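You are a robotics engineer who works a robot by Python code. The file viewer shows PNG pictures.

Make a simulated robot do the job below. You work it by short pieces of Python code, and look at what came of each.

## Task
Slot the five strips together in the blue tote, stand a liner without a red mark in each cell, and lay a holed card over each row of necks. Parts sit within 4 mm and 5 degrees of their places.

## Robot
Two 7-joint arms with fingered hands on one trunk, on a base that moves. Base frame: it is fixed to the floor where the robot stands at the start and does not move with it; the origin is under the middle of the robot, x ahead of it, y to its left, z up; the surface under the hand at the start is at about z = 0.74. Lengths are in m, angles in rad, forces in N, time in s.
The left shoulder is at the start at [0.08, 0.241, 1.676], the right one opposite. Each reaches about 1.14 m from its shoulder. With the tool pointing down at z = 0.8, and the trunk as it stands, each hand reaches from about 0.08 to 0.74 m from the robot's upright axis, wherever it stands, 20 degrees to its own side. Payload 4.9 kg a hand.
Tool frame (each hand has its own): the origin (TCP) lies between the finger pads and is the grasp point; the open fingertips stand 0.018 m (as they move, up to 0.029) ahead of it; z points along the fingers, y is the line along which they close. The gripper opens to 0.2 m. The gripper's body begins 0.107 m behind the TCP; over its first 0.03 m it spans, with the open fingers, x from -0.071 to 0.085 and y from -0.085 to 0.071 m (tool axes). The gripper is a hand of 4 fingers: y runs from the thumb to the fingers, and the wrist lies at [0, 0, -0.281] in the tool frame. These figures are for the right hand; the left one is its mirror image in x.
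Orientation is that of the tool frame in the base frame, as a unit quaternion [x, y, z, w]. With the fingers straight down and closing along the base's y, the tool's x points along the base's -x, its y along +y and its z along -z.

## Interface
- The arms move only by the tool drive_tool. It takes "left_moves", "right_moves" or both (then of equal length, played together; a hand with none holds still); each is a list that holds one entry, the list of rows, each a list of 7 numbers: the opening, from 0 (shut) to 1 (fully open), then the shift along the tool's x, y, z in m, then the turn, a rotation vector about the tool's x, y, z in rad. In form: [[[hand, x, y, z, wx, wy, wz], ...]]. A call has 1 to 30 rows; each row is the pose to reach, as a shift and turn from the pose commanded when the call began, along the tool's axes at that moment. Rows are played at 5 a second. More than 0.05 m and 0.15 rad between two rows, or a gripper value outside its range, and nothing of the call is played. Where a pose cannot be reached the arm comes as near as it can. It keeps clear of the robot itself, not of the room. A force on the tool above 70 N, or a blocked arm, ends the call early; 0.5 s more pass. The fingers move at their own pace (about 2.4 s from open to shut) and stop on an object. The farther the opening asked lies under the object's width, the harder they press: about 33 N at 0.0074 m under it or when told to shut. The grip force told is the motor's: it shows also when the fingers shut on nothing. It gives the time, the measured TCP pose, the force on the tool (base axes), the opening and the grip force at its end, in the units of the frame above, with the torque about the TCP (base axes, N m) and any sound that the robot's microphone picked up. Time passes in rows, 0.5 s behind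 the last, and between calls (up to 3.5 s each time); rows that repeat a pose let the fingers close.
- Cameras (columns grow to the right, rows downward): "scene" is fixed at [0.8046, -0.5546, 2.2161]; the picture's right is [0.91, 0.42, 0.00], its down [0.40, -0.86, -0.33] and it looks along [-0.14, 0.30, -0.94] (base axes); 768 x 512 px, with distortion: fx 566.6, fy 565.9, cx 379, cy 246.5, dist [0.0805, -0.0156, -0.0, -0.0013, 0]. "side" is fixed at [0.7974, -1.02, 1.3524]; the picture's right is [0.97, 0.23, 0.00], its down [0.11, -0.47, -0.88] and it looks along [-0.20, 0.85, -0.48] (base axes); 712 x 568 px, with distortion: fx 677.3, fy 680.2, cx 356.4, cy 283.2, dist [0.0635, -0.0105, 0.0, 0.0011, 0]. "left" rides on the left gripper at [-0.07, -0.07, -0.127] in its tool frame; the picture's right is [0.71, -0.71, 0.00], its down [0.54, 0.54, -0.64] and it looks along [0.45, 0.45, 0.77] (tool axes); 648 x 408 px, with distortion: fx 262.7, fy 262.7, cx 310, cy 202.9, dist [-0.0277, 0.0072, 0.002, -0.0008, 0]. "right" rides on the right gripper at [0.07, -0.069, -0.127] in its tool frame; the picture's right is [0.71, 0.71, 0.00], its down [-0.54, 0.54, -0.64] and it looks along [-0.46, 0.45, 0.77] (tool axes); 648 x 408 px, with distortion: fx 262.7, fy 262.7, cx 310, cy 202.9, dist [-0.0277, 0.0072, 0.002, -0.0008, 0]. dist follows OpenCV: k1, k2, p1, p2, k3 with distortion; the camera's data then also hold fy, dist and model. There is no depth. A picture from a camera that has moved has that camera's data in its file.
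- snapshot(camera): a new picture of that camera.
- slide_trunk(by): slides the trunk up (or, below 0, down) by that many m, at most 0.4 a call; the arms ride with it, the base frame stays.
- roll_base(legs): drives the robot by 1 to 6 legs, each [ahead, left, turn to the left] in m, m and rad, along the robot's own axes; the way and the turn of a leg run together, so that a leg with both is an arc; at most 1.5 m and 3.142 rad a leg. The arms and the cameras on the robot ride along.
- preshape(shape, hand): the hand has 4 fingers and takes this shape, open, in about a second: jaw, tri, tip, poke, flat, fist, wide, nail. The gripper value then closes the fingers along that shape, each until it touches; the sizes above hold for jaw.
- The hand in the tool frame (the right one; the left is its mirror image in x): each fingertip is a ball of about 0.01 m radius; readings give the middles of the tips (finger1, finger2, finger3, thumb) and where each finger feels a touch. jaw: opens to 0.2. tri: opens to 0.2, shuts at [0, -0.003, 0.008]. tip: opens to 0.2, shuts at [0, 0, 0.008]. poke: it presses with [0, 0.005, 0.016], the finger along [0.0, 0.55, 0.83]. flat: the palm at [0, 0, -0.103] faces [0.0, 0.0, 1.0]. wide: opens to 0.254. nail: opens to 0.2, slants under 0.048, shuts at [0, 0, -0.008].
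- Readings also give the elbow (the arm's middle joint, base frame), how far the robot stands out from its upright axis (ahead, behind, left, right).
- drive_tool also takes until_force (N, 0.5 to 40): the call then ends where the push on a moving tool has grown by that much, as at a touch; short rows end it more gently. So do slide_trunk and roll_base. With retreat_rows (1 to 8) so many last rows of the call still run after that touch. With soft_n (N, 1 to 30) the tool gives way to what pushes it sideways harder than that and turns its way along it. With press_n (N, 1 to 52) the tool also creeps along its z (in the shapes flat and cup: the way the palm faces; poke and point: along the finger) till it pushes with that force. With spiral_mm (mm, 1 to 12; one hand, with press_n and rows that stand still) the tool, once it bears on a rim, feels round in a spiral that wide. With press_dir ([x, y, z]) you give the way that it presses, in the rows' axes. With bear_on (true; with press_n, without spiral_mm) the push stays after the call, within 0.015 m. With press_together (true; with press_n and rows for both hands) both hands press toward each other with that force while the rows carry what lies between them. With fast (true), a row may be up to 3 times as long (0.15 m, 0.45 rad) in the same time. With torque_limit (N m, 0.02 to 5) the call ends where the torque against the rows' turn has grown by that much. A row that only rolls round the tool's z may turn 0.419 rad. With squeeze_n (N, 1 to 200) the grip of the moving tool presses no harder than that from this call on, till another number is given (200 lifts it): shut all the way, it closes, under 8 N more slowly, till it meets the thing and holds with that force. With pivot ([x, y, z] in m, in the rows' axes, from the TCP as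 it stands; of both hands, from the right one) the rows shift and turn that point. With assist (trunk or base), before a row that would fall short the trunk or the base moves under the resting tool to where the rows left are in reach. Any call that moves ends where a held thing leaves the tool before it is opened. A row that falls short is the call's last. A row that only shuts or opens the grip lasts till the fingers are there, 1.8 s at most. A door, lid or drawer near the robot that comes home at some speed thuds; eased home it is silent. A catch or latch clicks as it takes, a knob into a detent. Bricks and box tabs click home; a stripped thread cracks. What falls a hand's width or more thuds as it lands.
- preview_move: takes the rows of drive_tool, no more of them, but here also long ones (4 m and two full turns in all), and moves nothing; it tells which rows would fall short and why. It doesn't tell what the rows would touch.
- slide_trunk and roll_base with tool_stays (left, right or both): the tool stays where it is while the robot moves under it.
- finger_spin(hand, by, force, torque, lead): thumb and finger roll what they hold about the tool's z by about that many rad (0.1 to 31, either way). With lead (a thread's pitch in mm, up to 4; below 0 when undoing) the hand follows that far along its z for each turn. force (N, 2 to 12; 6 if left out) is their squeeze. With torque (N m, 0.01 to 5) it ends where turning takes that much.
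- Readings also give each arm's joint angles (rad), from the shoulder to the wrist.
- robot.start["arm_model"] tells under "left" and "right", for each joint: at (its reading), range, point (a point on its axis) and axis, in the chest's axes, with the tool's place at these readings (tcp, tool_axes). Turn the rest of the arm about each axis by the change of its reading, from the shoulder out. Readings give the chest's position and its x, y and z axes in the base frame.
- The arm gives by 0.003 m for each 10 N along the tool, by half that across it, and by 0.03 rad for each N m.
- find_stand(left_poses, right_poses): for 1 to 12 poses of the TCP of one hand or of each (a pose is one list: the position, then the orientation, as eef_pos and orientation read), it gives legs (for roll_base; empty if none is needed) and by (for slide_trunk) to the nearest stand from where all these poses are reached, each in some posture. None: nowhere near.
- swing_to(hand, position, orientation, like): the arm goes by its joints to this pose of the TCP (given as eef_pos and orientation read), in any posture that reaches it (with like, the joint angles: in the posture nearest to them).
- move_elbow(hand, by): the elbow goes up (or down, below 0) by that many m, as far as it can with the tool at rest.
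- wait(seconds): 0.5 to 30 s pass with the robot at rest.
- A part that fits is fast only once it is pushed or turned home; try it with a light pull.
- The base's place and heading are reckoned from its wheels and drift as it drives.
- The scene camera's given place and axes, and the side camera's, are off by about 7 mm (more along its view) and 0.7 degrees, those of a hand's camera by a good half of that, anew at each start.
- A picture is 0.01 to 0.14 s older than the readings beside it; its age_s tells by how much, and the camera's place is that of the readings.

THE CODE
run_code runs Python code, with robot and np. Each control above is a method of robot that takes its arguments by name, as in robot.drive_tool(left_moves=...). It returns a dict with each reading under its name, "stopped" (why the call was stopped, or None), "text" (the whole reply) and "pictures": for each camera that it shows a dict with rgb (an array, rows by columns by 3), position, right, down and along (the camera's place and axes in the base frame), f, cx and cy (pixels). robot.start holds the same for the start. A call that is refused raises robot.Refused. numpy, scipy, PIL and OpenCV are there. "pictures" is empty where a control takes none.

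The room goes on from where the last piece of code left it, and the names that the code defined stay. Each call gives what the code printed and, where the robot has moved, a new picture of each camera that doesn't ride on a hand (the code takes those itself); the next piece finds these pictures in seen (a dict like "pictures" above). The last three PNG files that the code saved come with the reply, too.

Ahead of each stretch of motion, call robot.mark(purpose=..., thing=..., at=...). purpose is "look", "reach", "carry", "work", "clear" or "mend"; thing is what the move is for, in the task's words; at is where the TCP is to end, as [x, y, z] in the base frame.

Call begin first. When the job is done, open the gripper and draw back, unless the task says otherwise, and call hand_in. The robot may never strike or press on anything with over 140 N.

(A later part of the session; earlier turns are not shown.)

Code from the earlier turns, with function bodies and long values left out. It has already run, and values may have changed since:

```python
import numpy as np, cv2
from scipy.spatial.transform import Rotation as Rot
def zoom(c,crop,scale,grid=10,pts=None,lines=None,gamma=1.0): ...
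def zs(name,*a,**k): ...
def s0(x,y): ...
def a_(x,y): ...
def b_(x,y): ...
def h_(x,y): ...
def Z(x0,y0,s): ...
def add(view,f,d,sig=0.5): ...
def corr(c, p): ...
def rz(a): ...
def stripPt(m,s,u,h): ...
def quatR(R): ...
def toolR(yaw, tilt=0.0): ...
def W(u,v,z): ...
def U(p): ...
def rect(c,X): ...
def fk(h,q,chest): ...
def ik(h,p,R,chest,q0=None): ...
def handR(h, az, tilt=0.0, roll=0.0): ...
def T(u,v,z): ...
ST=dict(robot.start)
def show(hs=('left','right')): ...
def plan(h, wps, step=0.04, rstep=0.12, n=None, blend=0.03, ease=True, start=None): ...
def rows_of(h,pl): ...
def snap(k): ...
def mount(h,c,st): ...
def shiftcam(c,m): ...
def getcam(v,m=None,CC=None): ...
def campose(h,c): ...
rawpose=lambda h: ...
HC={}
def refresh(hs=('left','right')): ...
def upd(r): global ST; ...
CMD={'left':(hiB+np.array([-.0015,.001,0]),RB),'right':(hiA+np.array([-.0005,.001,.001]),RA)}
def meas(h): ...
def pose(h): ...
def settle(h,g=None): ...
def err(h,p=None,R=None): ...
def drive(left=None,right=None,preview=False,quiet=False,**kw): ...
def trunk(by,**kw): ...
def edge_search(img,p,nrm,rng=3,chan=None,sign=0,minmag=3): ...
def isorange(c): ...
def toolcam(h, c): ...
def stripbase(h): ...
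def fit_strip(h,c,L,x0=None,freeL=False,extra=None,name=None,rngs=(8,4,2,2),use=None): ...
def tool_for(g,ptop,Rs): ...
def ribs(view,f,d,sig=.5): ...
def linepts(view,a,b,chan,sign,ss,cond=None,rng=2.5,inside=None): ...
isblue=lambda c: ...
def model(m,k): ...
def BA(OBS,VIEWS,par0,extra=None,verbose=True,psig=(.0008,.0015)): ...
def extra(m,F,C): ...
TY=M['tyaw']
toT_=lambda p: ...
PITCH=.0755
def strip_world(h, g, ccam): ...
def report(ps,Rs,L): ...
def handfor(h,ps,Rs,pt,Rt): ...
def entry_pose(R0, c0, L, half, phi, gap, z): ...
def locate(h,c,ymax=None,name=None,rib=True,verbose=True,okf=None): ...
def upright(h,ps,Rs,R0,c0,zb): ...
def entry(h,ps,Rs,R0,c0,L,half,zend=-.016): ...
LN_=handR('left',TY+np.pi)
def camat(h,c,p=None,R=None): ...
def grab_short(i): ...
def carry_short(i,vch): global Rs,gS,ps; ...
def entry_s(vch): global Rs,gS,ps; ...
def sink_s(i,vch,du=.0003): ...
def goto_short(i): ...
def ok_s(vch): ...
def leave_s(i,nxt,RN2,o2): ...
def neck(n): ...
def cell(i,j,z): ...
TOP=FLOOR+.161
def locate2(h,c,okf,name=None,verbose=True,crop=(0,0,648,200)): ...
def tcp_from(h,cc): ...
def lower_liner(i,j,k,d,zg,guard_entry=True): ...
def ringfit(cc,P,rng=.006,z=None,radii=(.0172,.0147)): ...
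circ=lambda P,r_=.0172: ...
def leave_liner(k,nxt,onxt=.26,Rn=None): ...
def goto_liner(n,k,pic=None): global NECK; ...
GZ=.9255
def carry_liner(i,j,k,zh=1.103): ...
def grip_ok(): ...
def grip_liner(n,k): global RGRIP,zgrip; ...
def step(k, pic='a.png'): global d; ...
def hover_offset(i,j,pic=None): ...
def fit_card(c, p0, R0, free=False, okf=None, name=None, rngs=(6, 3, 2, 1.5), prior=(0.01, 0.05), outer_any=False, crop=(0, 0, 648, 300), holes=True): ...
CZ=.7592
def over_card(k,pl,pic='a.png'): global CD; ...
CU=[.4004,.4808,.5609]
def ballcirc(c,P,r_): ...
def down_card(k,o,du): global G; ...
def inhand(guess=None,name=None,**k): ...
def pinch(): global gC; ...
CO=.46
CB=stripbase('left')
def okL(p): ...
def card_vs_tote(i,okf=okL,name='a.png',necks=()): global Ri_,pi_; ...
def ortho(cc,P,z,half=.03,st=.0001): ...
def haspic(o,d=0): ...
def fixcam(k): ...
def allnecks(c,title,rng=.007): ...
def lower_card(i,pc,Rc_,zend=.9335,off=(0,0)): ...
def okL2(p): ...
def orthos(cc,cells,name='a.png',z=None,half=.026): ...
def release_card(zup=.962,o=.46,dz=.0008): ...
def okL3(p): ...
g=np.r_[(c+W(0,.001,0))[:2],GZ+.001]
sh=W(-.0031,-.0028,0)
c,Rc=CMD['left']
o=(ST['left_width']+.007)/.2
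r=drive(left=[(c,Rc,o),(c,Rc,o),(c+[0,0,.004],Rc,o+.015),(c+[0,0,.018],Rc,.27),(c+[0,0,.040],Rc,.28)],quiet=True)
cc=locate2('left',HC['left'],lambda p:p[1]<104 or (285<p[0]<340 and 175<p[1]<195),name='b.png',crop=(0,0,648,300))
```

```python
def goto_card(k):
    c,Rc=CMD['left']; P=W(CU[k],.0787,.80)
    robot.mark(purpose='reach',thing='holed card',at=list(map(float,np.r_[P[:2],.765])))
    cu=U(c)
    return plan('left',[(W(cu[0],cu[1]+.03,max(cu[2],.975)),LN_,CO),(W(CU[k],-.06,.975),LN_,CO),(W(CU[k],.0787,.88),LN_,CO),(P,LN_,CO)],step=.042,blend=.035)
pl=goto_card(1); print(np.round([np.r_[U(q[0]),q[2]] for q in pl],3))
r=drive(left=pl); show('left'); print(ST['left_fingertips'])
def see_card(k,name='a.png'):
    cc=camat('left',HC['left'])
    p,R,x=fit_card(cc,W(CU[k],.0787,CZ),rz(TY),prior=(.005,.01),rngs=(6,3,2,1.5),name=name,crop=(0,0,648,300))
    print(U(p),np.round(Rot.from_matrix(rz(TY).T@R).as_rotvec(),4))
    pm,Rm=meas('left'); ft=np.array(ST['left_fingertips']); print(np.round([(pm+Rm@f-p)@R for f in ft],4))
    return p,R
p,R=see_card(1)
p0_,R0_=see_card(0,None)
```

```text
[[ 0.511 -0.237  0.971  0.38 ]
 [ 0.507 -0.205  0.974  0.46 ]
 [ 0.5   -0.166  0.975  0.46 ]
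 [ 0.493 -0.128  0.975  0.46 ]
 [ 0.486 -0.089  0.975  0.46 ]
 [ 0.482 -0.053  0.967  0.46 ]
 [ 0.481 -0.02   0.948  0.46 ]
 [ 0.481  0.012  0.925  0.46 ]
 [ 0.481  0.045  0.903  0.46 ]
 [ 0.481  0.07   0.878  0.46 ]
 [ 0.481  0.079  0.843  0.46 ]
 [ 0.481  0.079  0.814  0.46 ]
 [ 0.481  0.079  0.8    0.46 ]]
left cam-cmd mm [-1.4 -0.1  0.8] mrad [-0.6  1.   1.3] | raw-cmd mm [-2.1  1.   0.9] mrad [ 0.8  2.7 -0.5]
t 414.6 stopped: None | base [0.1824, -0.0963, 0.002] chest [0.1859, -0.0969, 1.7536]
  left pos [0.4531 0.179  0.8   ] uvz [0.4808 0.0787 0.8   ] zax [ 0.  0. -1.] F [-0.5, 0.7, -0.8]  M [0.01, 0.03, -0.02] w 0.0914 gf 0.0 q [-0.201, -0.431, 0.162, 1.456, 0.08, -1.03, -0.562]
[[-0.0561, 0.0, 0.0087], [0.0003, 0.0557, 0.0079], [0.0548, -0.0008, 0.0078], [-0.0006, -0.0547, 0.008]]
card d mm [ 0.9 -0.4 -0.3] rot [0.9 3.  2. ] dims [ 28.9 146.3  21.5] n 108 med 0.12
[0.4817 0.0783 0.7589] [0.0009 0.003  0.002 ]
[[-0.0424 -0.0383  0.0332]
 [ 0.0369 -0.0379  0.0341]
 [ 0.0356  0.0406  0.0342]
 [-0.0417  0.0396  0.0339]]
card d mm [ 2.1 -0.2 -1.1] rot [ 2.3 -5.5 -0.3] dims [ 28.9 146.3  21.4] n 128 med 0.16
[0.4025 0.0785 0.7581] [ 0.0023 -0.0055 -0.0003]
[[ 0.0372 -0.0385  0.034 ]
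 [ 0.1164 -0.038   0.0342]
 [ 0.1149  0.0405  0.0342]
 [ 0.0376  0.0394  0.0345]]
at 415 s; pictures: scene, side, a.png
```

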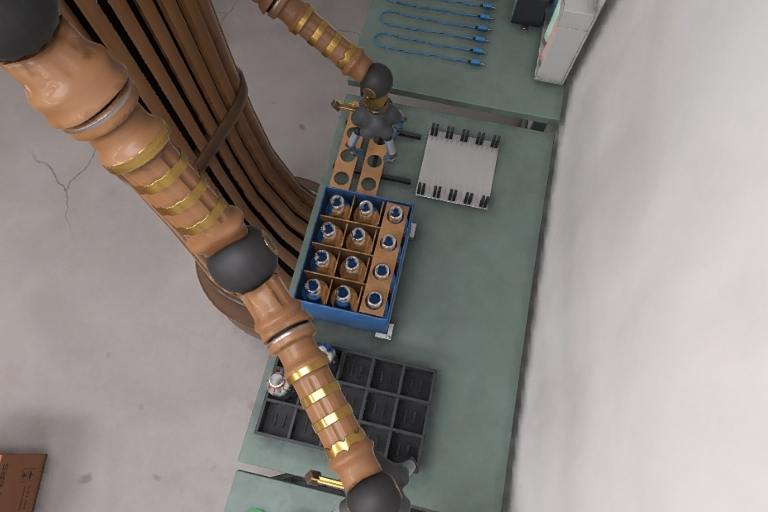

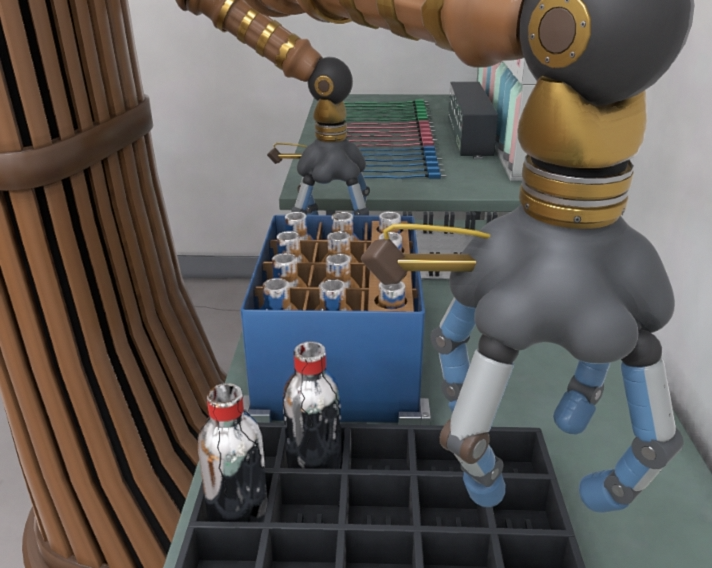

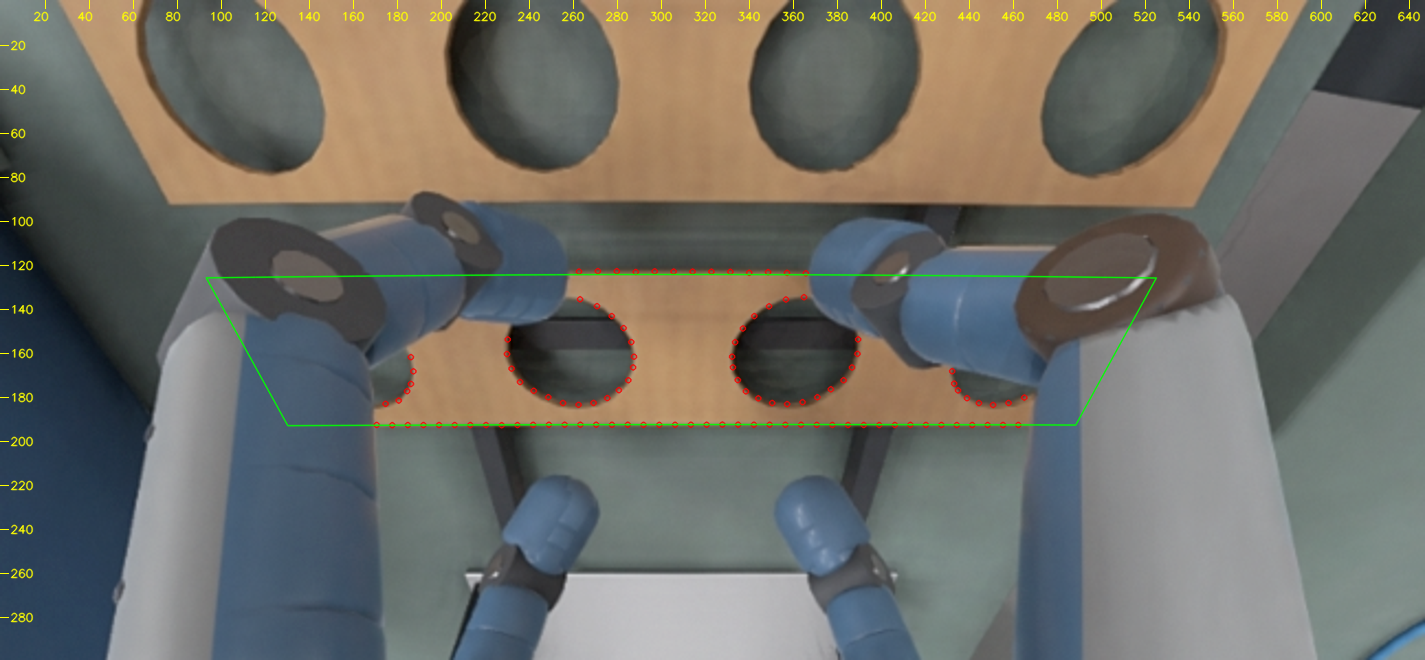

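```python
def down2(k,p,R,o=CO):
    pm,Rm=meas('left'); c,Rc=CMD['left']
    G=np.r_[(p+.5*(c-pm))[:2],CZ+.0052]
    pl=[(np.r_[G[:2],G[2]+z],Rc,o) for z in(.028,.020,.013,.007,.002,0)]
    r=drive(left=pl,until_force=3); show('left'); print(ST['left_fingertips'], ST.get('left_touch'))
    return r
r=down2(1,p,R)
p,R=see_card(1)
```

```text
left cam-cmd mm [-1.4 -1.6  2.2] mrad [-1.2  1.   0.8] | raw-cmd mm [-2.   0.1  3.4] mrad [ 0.8  2.7 -0.5]
t 416.5 stopped: None | base [0.1824, -0.0963, 0.002] chest [0.1862, -0.097, 1.7535]
  left pos [0.455  0.1785 0.7644] uvz [0.4825 0.0778 0.7644] zax [ 0.  0. -1.] F [0.6, 0.0, -0.2]  M [0.0, 0.01, 0.03] w 0.0914 gf 0.0 q [-0.204, -0.372, 0.169, 1.312, 0.077, -0.946, -0.572]
[[-0.0561, 0.0, 0.0087], [0.0003, 0.0557, 0.0079], [0.0548, -0.0008, 0.0078], [-0.0006, -0.0547, 0.008]] None
card d mm [-0.5 -0.6  0.1] rot [ 3.9 19.4  4.3] dims [ 29.8 146.3  21.4] n 110 med 0.13
[0.4803 0.0781 0.7593] [0.0039 0.0194 0.0043]
[[-0.0395 -0.0402 -0.0014]
 [ 0.0398 -0.04    0.0008]
 [ 0.0387  0.0385  0.0006]
 [-0.0386  0.0377 -0.001 ]]
at 416 s; pictures: scene, side, a.png
```

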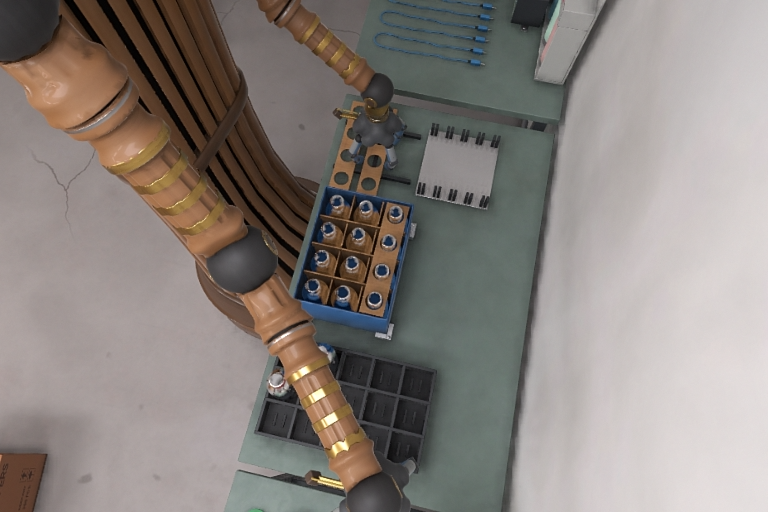

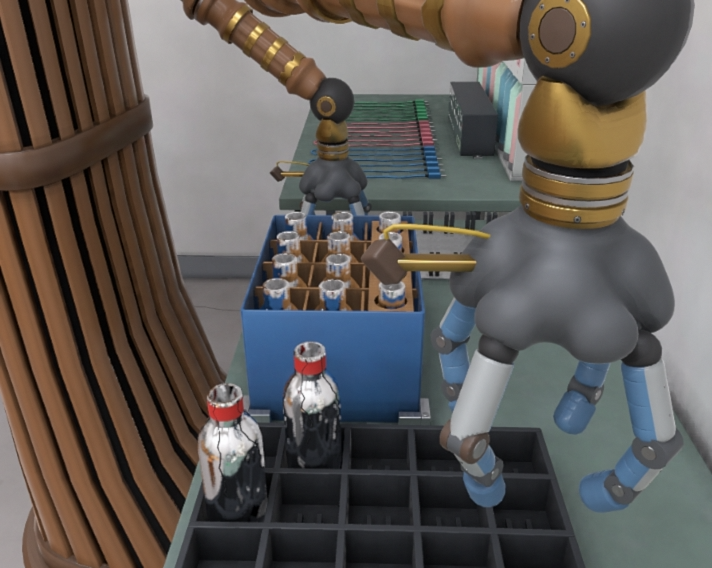

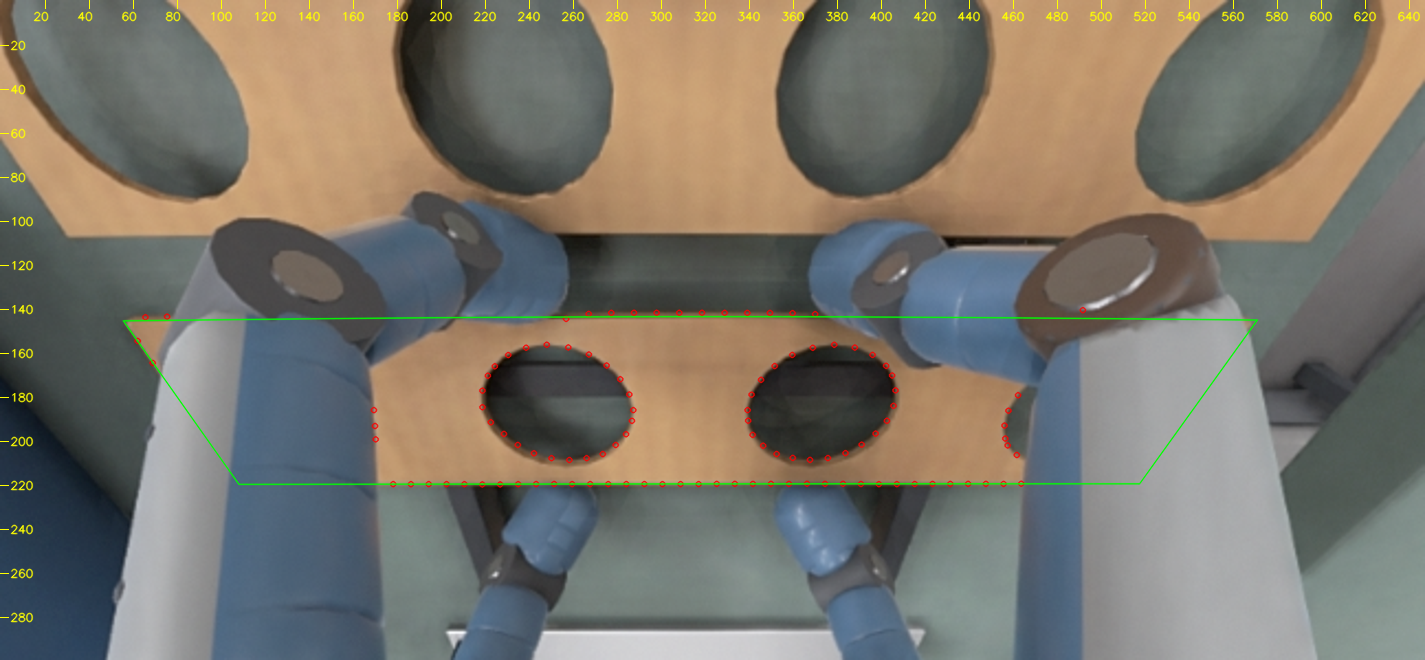

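```python
c,Rc=CMD['left']; c=c-[0,0,.0025]
r=drive(left=[(c,Rc,CO),(c,Rc,.44)]+[(c,Rc,.36)]*3,squeeze_n=8); show('left'); print(ST['left_fingertips'])
pi_,Ri_=inhand(guess=(np.array([0,0,.0045]),CB),name='a.png',prior=(.005,.03))
```

```text
left cam-cmd mm [-0.6 -0.3  0.3] mrad [-1.   1.7  0.7] | raw-cmd mm [-1.2  0.4  0.6] mrad [ 0.8  2.7 -0.5]
t 418.2 stopped: None | base [0.1824, -0.0963, 0.002] chest [0.1862, -0.097, 1.7535]
  left pos [0.455  0.1785 0.7619] uvz [0.4825 0.0778 0.7619] zax [ 0.  0. -1.] F [0.2, -0.6, -0.6] [0.1, -0.04, -0.05] M [0.0, 0.02, -0.02] w 0.0845 gf 8.3 q [-0.204, -0.365, 0.171, 1.297, 0.077, -0.937, -0.576]
   left_touch [[-0.0449, 0.0032, 0.0055], [-0.0039, 0.0447, 0.0046], [0.046, -0.0037, 0.0046], [0.0058, -0.0454, 0.0063]]
[[-0.0509, -0.0008, 0.007], [0.0011, 0.0496, 0.0082], [0.0507, 0.001, 0.0082], [0.0001, -0.0514, 0.0079]]
card d mm [-0.2  0.5  2.5] rot [ -0.9 -14.2 -13.8] dims [ 28.9 146.3  21.2] n 105 med 0.22
  in hand: centre (along,across,z) mm [ 0.2 -0.5  2. ] rot (pitch,roll,yaw) mrad [ -0.9 -14.2 -13.8]
at 418 s; pictures: scene, side, a.png
```

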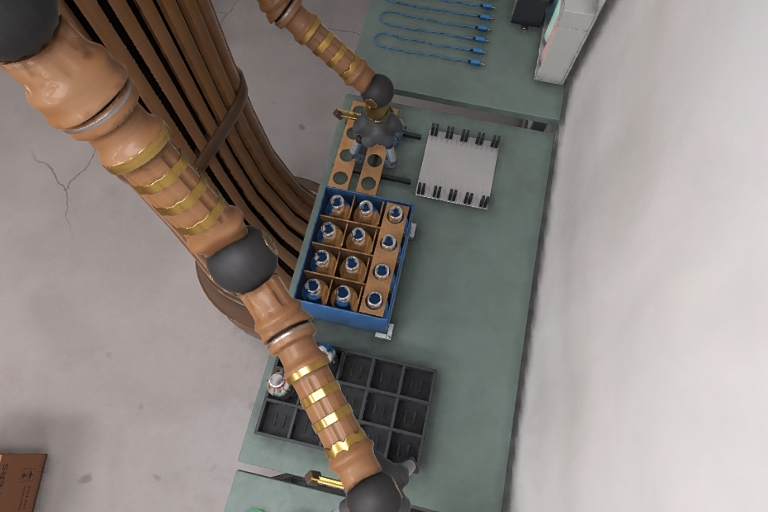

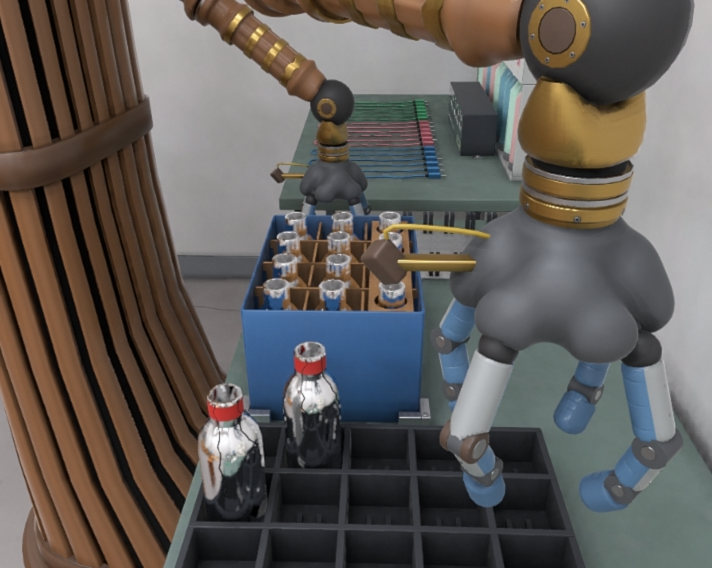

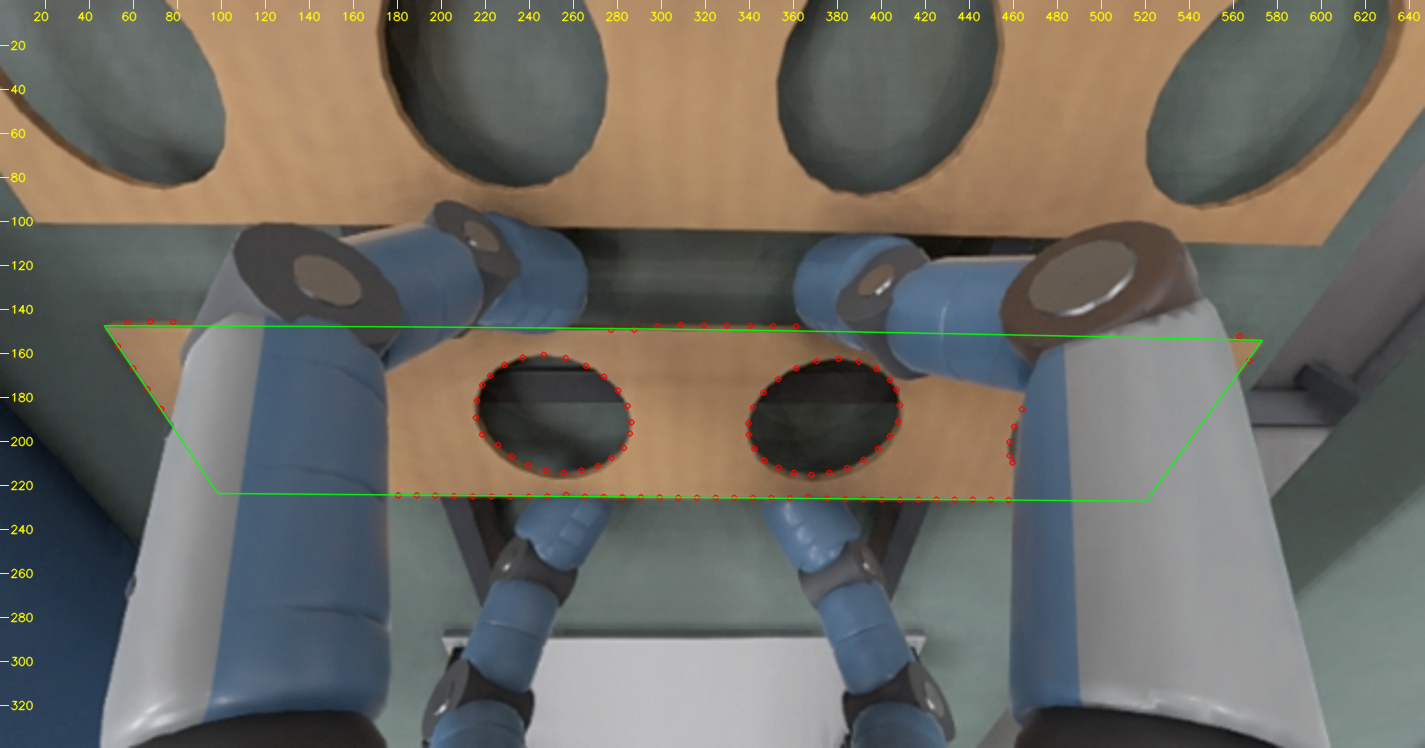

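```python
def carry_card(i,zh=.968):
    c,Rc=CMD['left']; Hh=T((i-1)*PITCH,0,zh)
    rv=Rot.from_matrix(CB.T@Ri_).as_rotvec(); Rn=rz(-rv[2])@LN_
    Hh=Hh-np.r_[(Rn@pi_)[:2],0]
    robot.mark(purpose='carry',thing='holed card',at=list(map(float,np.r_[Hh[:2],.932])))
    pl1=[(c+[0,0,z],Rc,.36) for z in(.004,.012,.028)]
    return pl1+plan('left',[(np.r_[c[:2],.90],Rc,.36),(np.r_[(c+W(.002,-.03,0))[:2],.985],Rn,.36),(Hh+W(0,.07,.02),Rn,.36),(Hh,Rn,.36)],step=.04,blend=.03,start=pl1[-1][:2])
pl=carry_card(1); t=drive(left=pl,preview=True); print(t[:60])
assert 'every row is in reach' in t
r=drive(left=pl); show('left')
pi_,Ri_=inhand(guess=(pi_,Ri_),name='b.png',prior=(.005,.03))
cc,pc,Rc_=card_vs_tote(1,okf=lambda p:p[1]<104 or (300<p[0]<325 and p[1]<143) or (p[1]<120 and (p[0]<105 or p[0]>545)) or (p[1]>232 and (290<p[0]<335 or 180<p[0]<215 or 405<p[0]<455)))
orthos(cc,[(0,0),(0,1),(0,2),(0,3)],name='c.png')
```

```text
every row is in reach
left fingertips at the last pose, as n
left cam-cmd mm [ 1.  -2.1 -1.2] mrad [ 2.9 -2.5 -4. ] | raw-cmd mm [ 1.1 -1.3 -0.7] mrad [ 2.7 -0.8 -5.3]
t 422.5 stopped: None | base [0.1824, -0.0963, 0.002] chest [0.1871, -0.0986, 1.7546]
  left pos [ 0.5617 -0.1777  0.968 ] uvz [ 0.5112 -0.2928  0.968 ] zax [ 0.  0. -1.] F [-1.2, -0.2, -0.3]  M [0.02, 0.01, 0.02] w 0.0845 gf 8.1 q [-0.302, -0.037, -0.506, 1.567, -0.023, -1.532, 0.244]
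   left_touch [[-0.0455, 0.0048, 0.0055], [-0.0047, 0.0449, 0.0036], [0.0457, -0.0053, 0.0042], [0.0047, -0.0468, 0.0056]]
card d mm [ 0.1 -0.3  0.9] rot [  9.  -16.8  10.1] dims [ 28.9 146.3  21.5] n 55 med 0.22
  in hand: centre (along,across,z) mm [ 0.1 -0.3  1.1] rot (pitch,roll,yaw) mrad [  7.9 -31.1  -3.6]
locate2 [-0.4 -0.2 -1.  -0.2  0.9  0.5] rim 26 strip 78 med 0.33
tcp (tote) [ 0.0001 -0.0027  0.9677] cmd [ 0.0002 -0.0005  0.968 ]
card (tote) off mm [ -0.1  -2.4 966.6] rot mrad [ 11.5 -33.7   5.9]
at 422 s; pictures: scene, side, b.png, a.png, c.png
```

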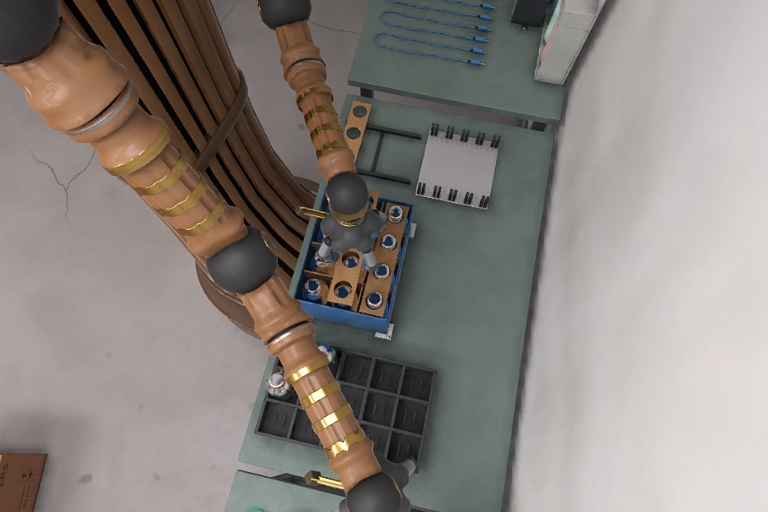

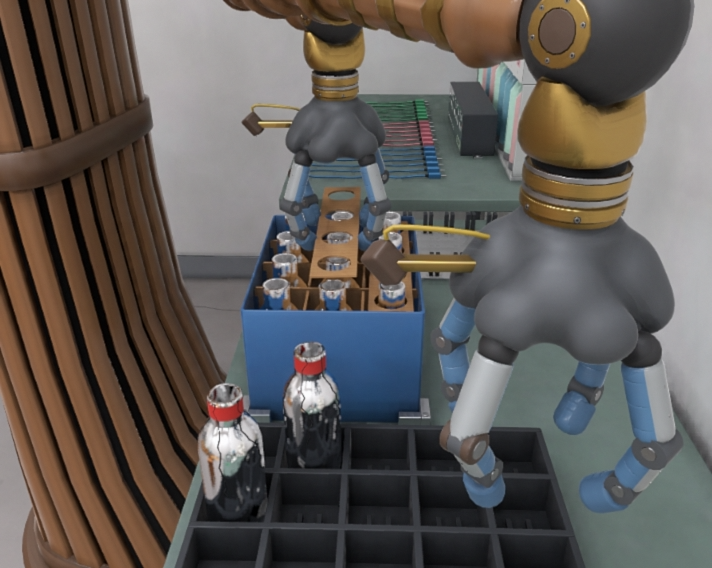

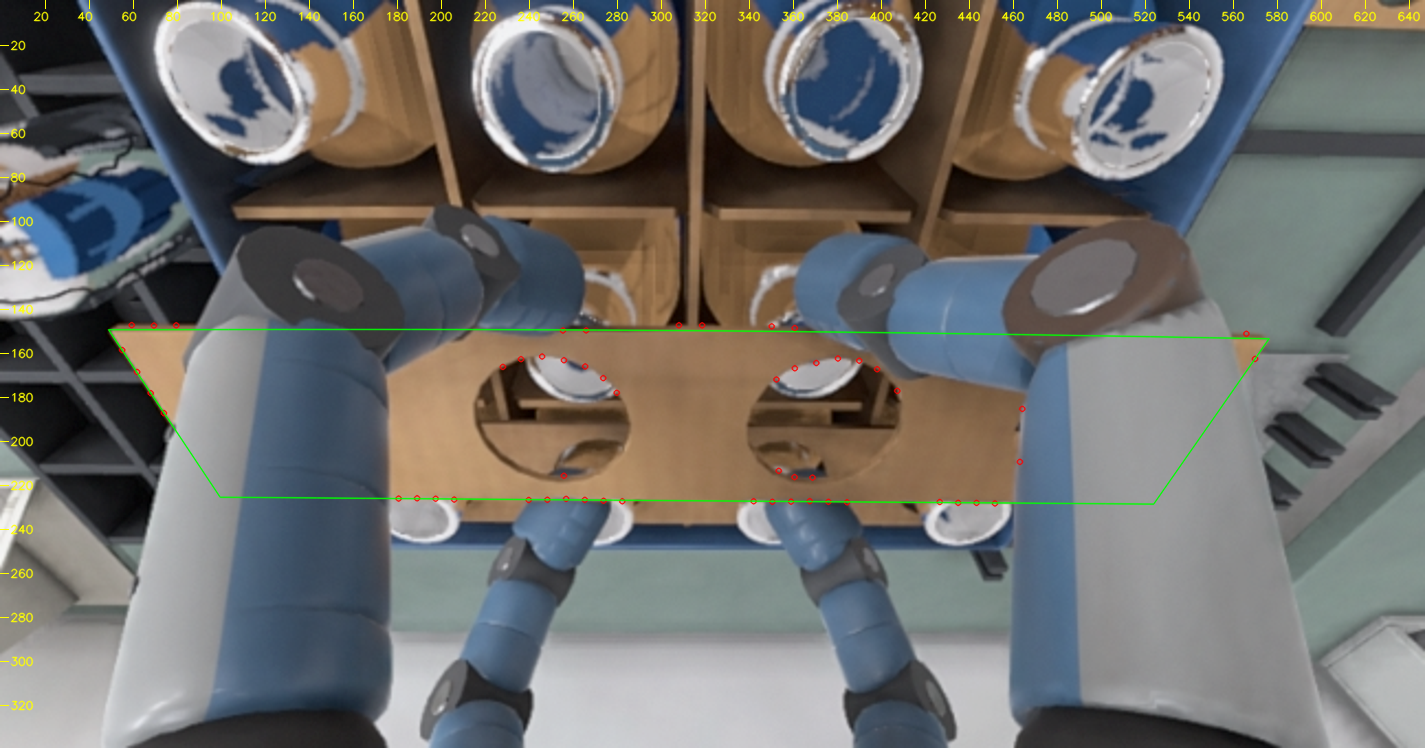

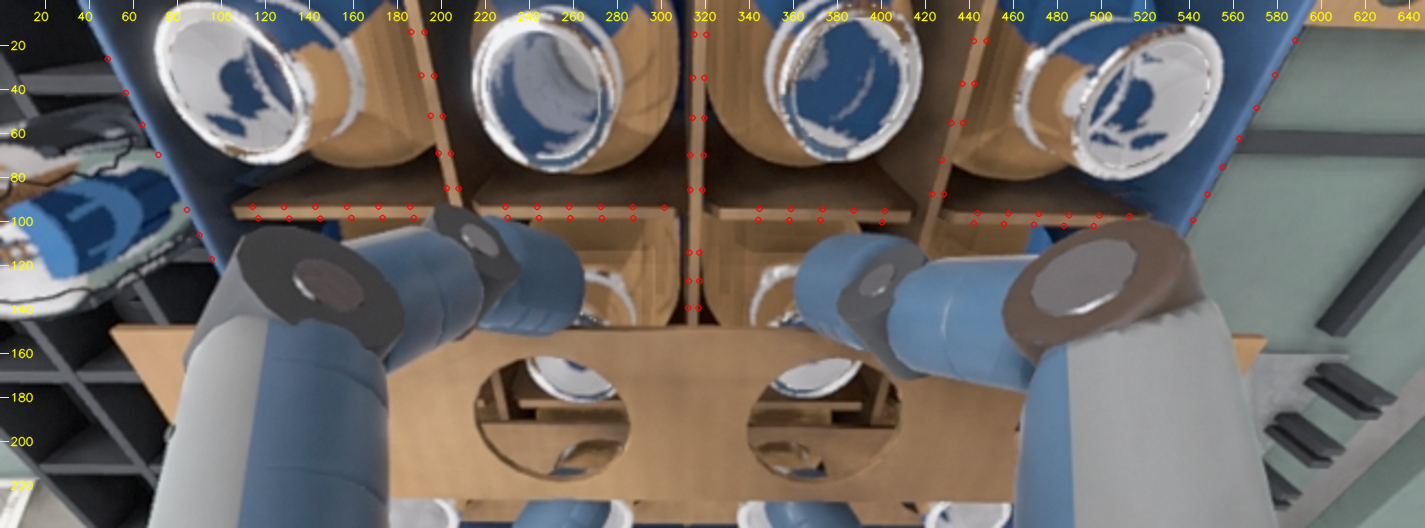

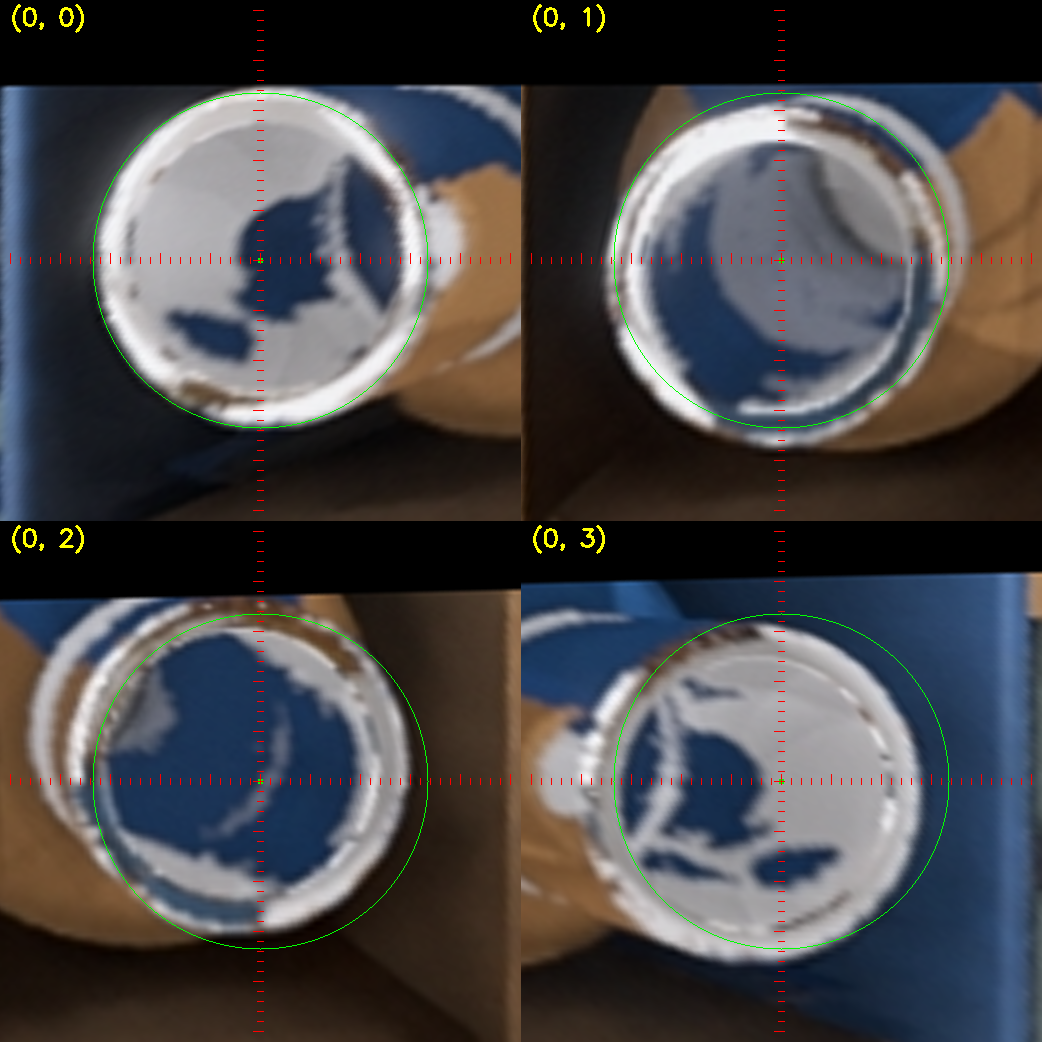

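```python
def lower_card(i,pc,Rc_,zend=.9335,off=(0,0),gain=.85):
    c,Rc=CMD['left']
    rv=Rot.from_matrix(rz(TY).T@Rc_).as_rotvec()
    Rn=Rot.from_rotvec(-rz(TY)@(rv*np.array([.7,0,.8]))).as_matrix()@Rc
    d=(T((i-1)*PITCH+off[0],off[1],0)-pc)*gain; d[2]=0
    q=c+d
    zz=np.r_[np.arange(c[2]-.005,.9465,-.007),.9435,.939,.935,zend]
    r=drive(left=[(np.r_[q[:2],z],Rn,.36) for z in zz],until_force=2.5); show('left')
    return r
r=lower_card(1,pc,Rc_,zend=.9315)
pi_,Ri_=inhand(guess=(pi_,Ri_),prior=(.005,.03))
def okL4(p):
    x,y=p
    return y<100 or (300<x<325 and y<143) or (y<125 and (x<105 or x>530 or 270<x<355))
cc,pc,Rc_=card_vs_tote(1,okf=okL4)
orthos(cc,[(0,1),(0,2),(1,1),(1,2)],name='c.png')
zs('b.png',HC['left'],(0,0,648,300),2.2,grid=20)
```

```text
left cam-cmd mm [ 1.1 -0.2 -1. ] mrad [ 2.7 -3.4  1. ] | raw-cmd mm [ 0.1 -0.4  1.1] mrad [ 4.3 -0.3 -0.6]
t 424.4 stopped: None | base [0.1824, -0.0963, 0.002] chest [0.1872, -0.0985, 1.7546]
  left pos [ 0.5613 -0.1756  0.9315] uvz [ 0.5112 -0.2908  0.9315] zax [ 0.0017 -0.0078 -1.    ] F [0.2, -0.4, -0.8]  M [0.0, -0.04, 0.01] w 0.0845 gf 8.2 q [-0.3, -0.035, -0.501, 1.478, -0.017, -1.438, 0.239]
   left_touch [[-0.0444, 0.0052, 0.0063], [-0.0044, 0.0454, 0.0044], [0.0462, -0.0055, 0.0042], [0.0049, -0.046, 0.0052]]
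card d mm [-0.2 -0.   0.3] rot [ 2.5 -5.7  1.4] dims [ 28.9 146.3  21.5] n 54 med 0.19
  in hand: centre (along,across,z) mm [-0.1 -0.4  0.8] rot (pitch,roll,yaw) mrad [ 10.4 -36.8  -2.2]
locate2 [-0.4 -0.7 -1.2  0.5 -0.6 -0.6] rim 7 strip 35 med 0.37
tcp (tote) [-0.0006  0.0006  0.932 ] cmd [0.0003 0.0016 0.9315]
card (tote) off mm [ -1.    0.8 931.2] rot mrad [  4.4 -39.2   7.6]
at 424 s; pictures: scene, side, a.png, c.png, b.png
```

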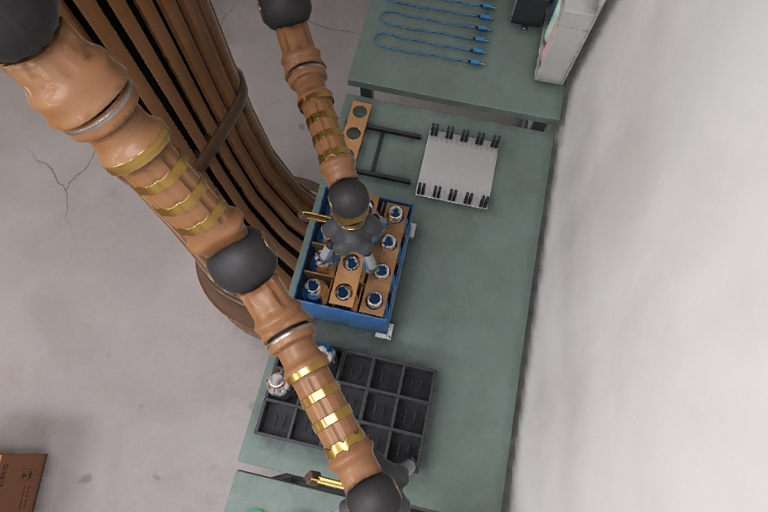

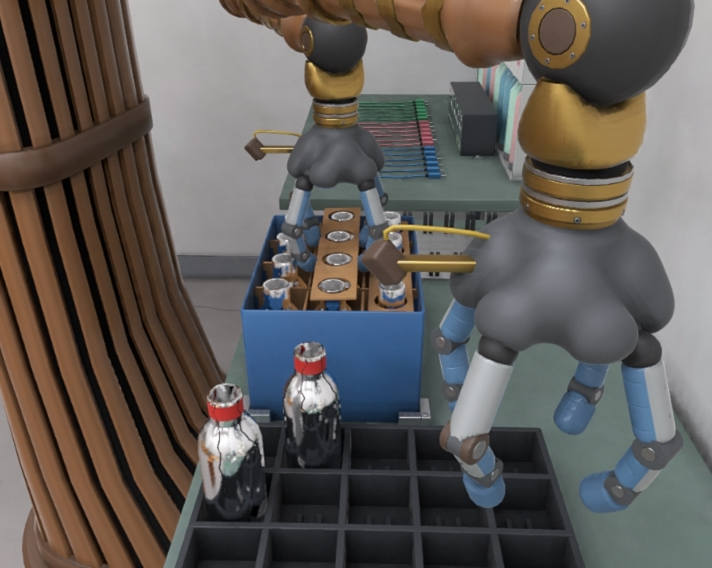

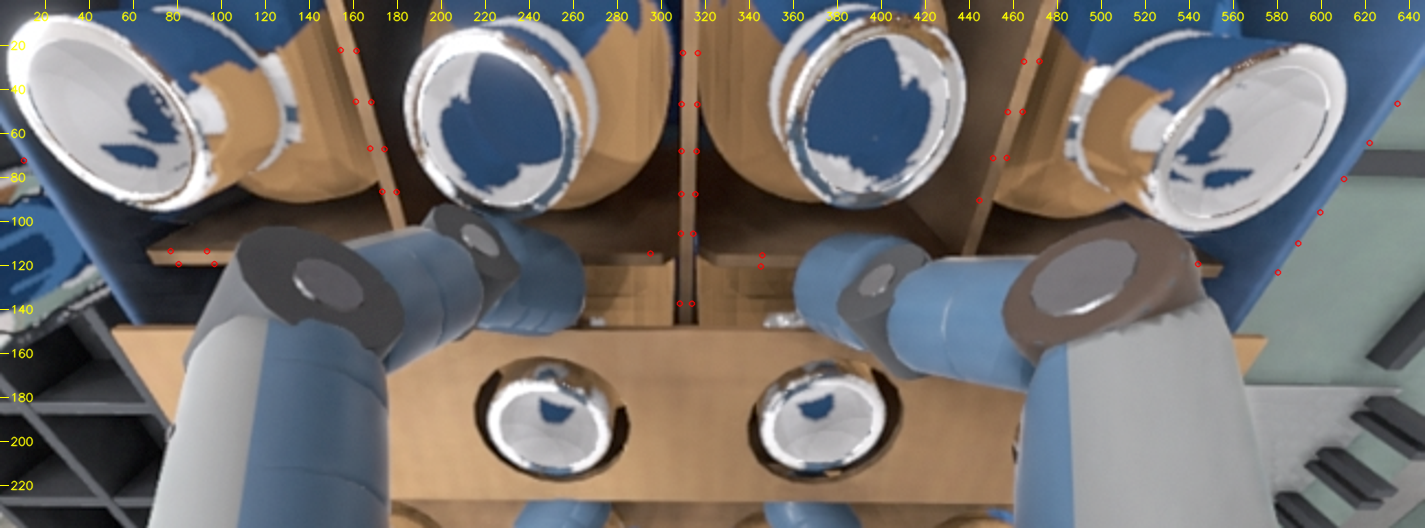

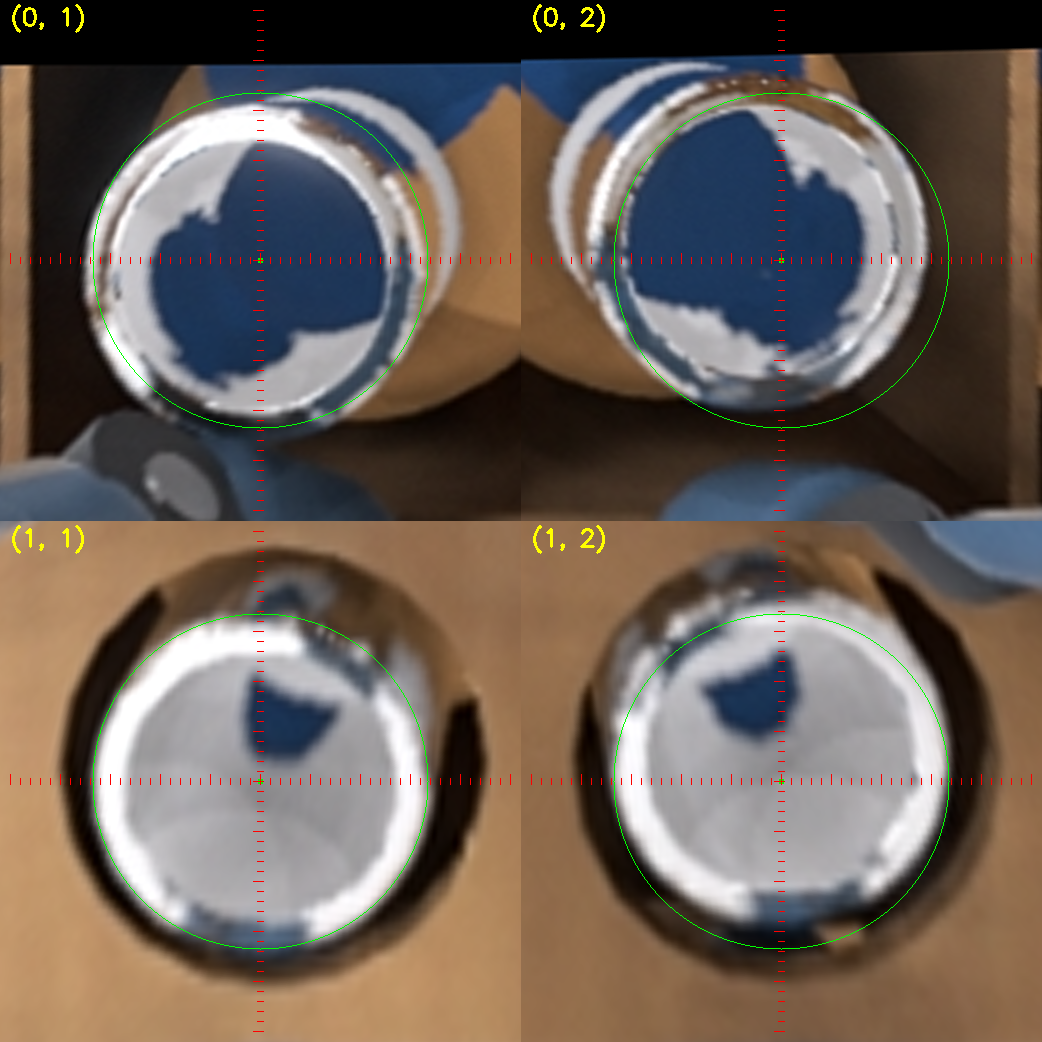

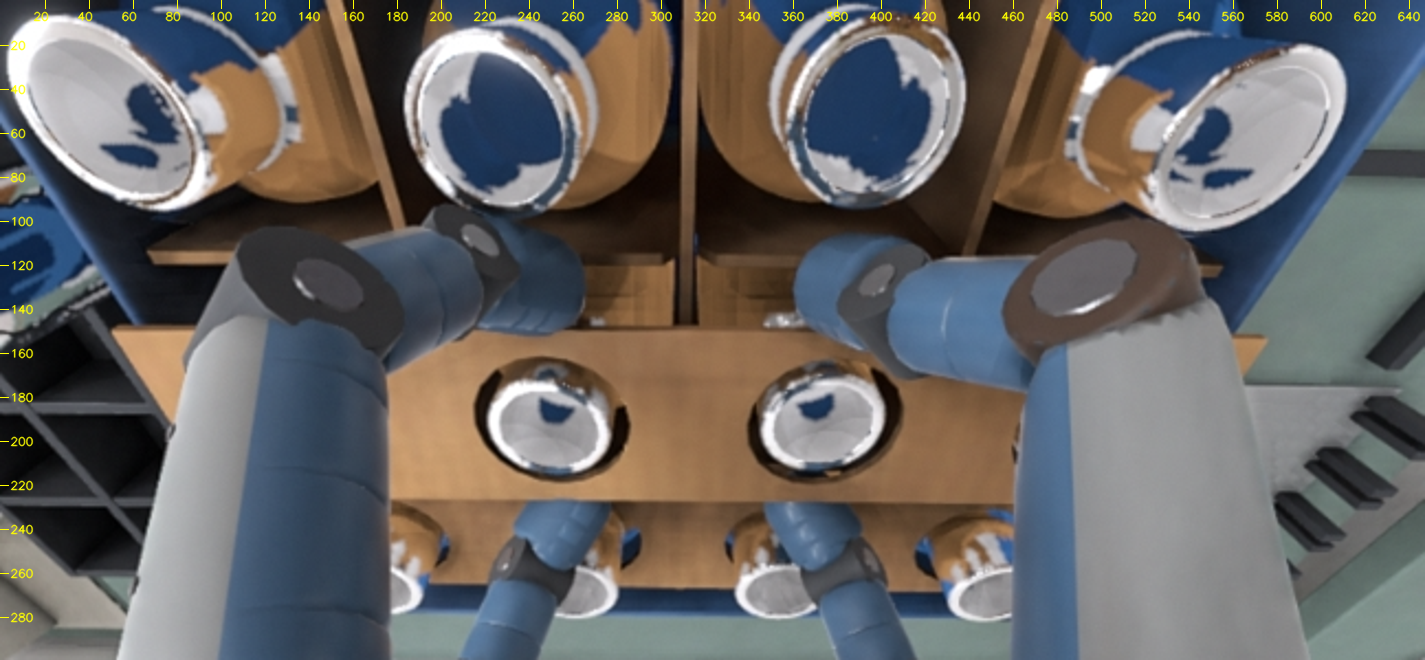

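```python
r=release_card(o=.455,dz=0.)
cc=locate2('left',HC['left'],okL4)
p,R,x=fit_card(cc,T(0,0,TOP+.002),rz(TY),name='a.png',prior=(.005,.01),outer_any=True)
print(np.round(toT_(p),4))
orthos(cc,[(0,1),(0,2),(1,1),(1,2)],name='c.png')
```

```text
t 425.6 stopped: None | base [0.1824, -0.0963, 0.002] chest [0.1872, -0.0986, 1.7546]
  left pos [ 0.5613 -0.1756  0.9315] uvz [ 0.5112 -0.2908  0.9315] zax [ 0.0017 -0.0078 -1.    ] F [-0.5, -0.1, 0.1] [0.04, -0.01, -0.08] M [0.01, 0.03, 0.04] w 0.0901 gf 0.0 q [-0.3, -0.037, -0.501, 1.478, -0.019, -1.436, 0.239]
[[-0.0527, -0.0013, 0.0083], [0.0, 0.0528, 0.0078], [0.0543, -0.0003, 0.0082], [0.0004, -0.054, 0.0083]] []
locate2 [-1.1 -0.2 -1.5  0.3 -0.7 -0.5] rim 7 strip 35 med 0.38
card d mm [ 1.5 -3.7  1.6] rot [-0.1  0.1  8.9] dims [ 28.9 146.3  21.5] n 11 med 0.12
[ 0.0015 -0.0037  0.9095]
at 426 s; pictures: scene, side, a.png, c.png
```

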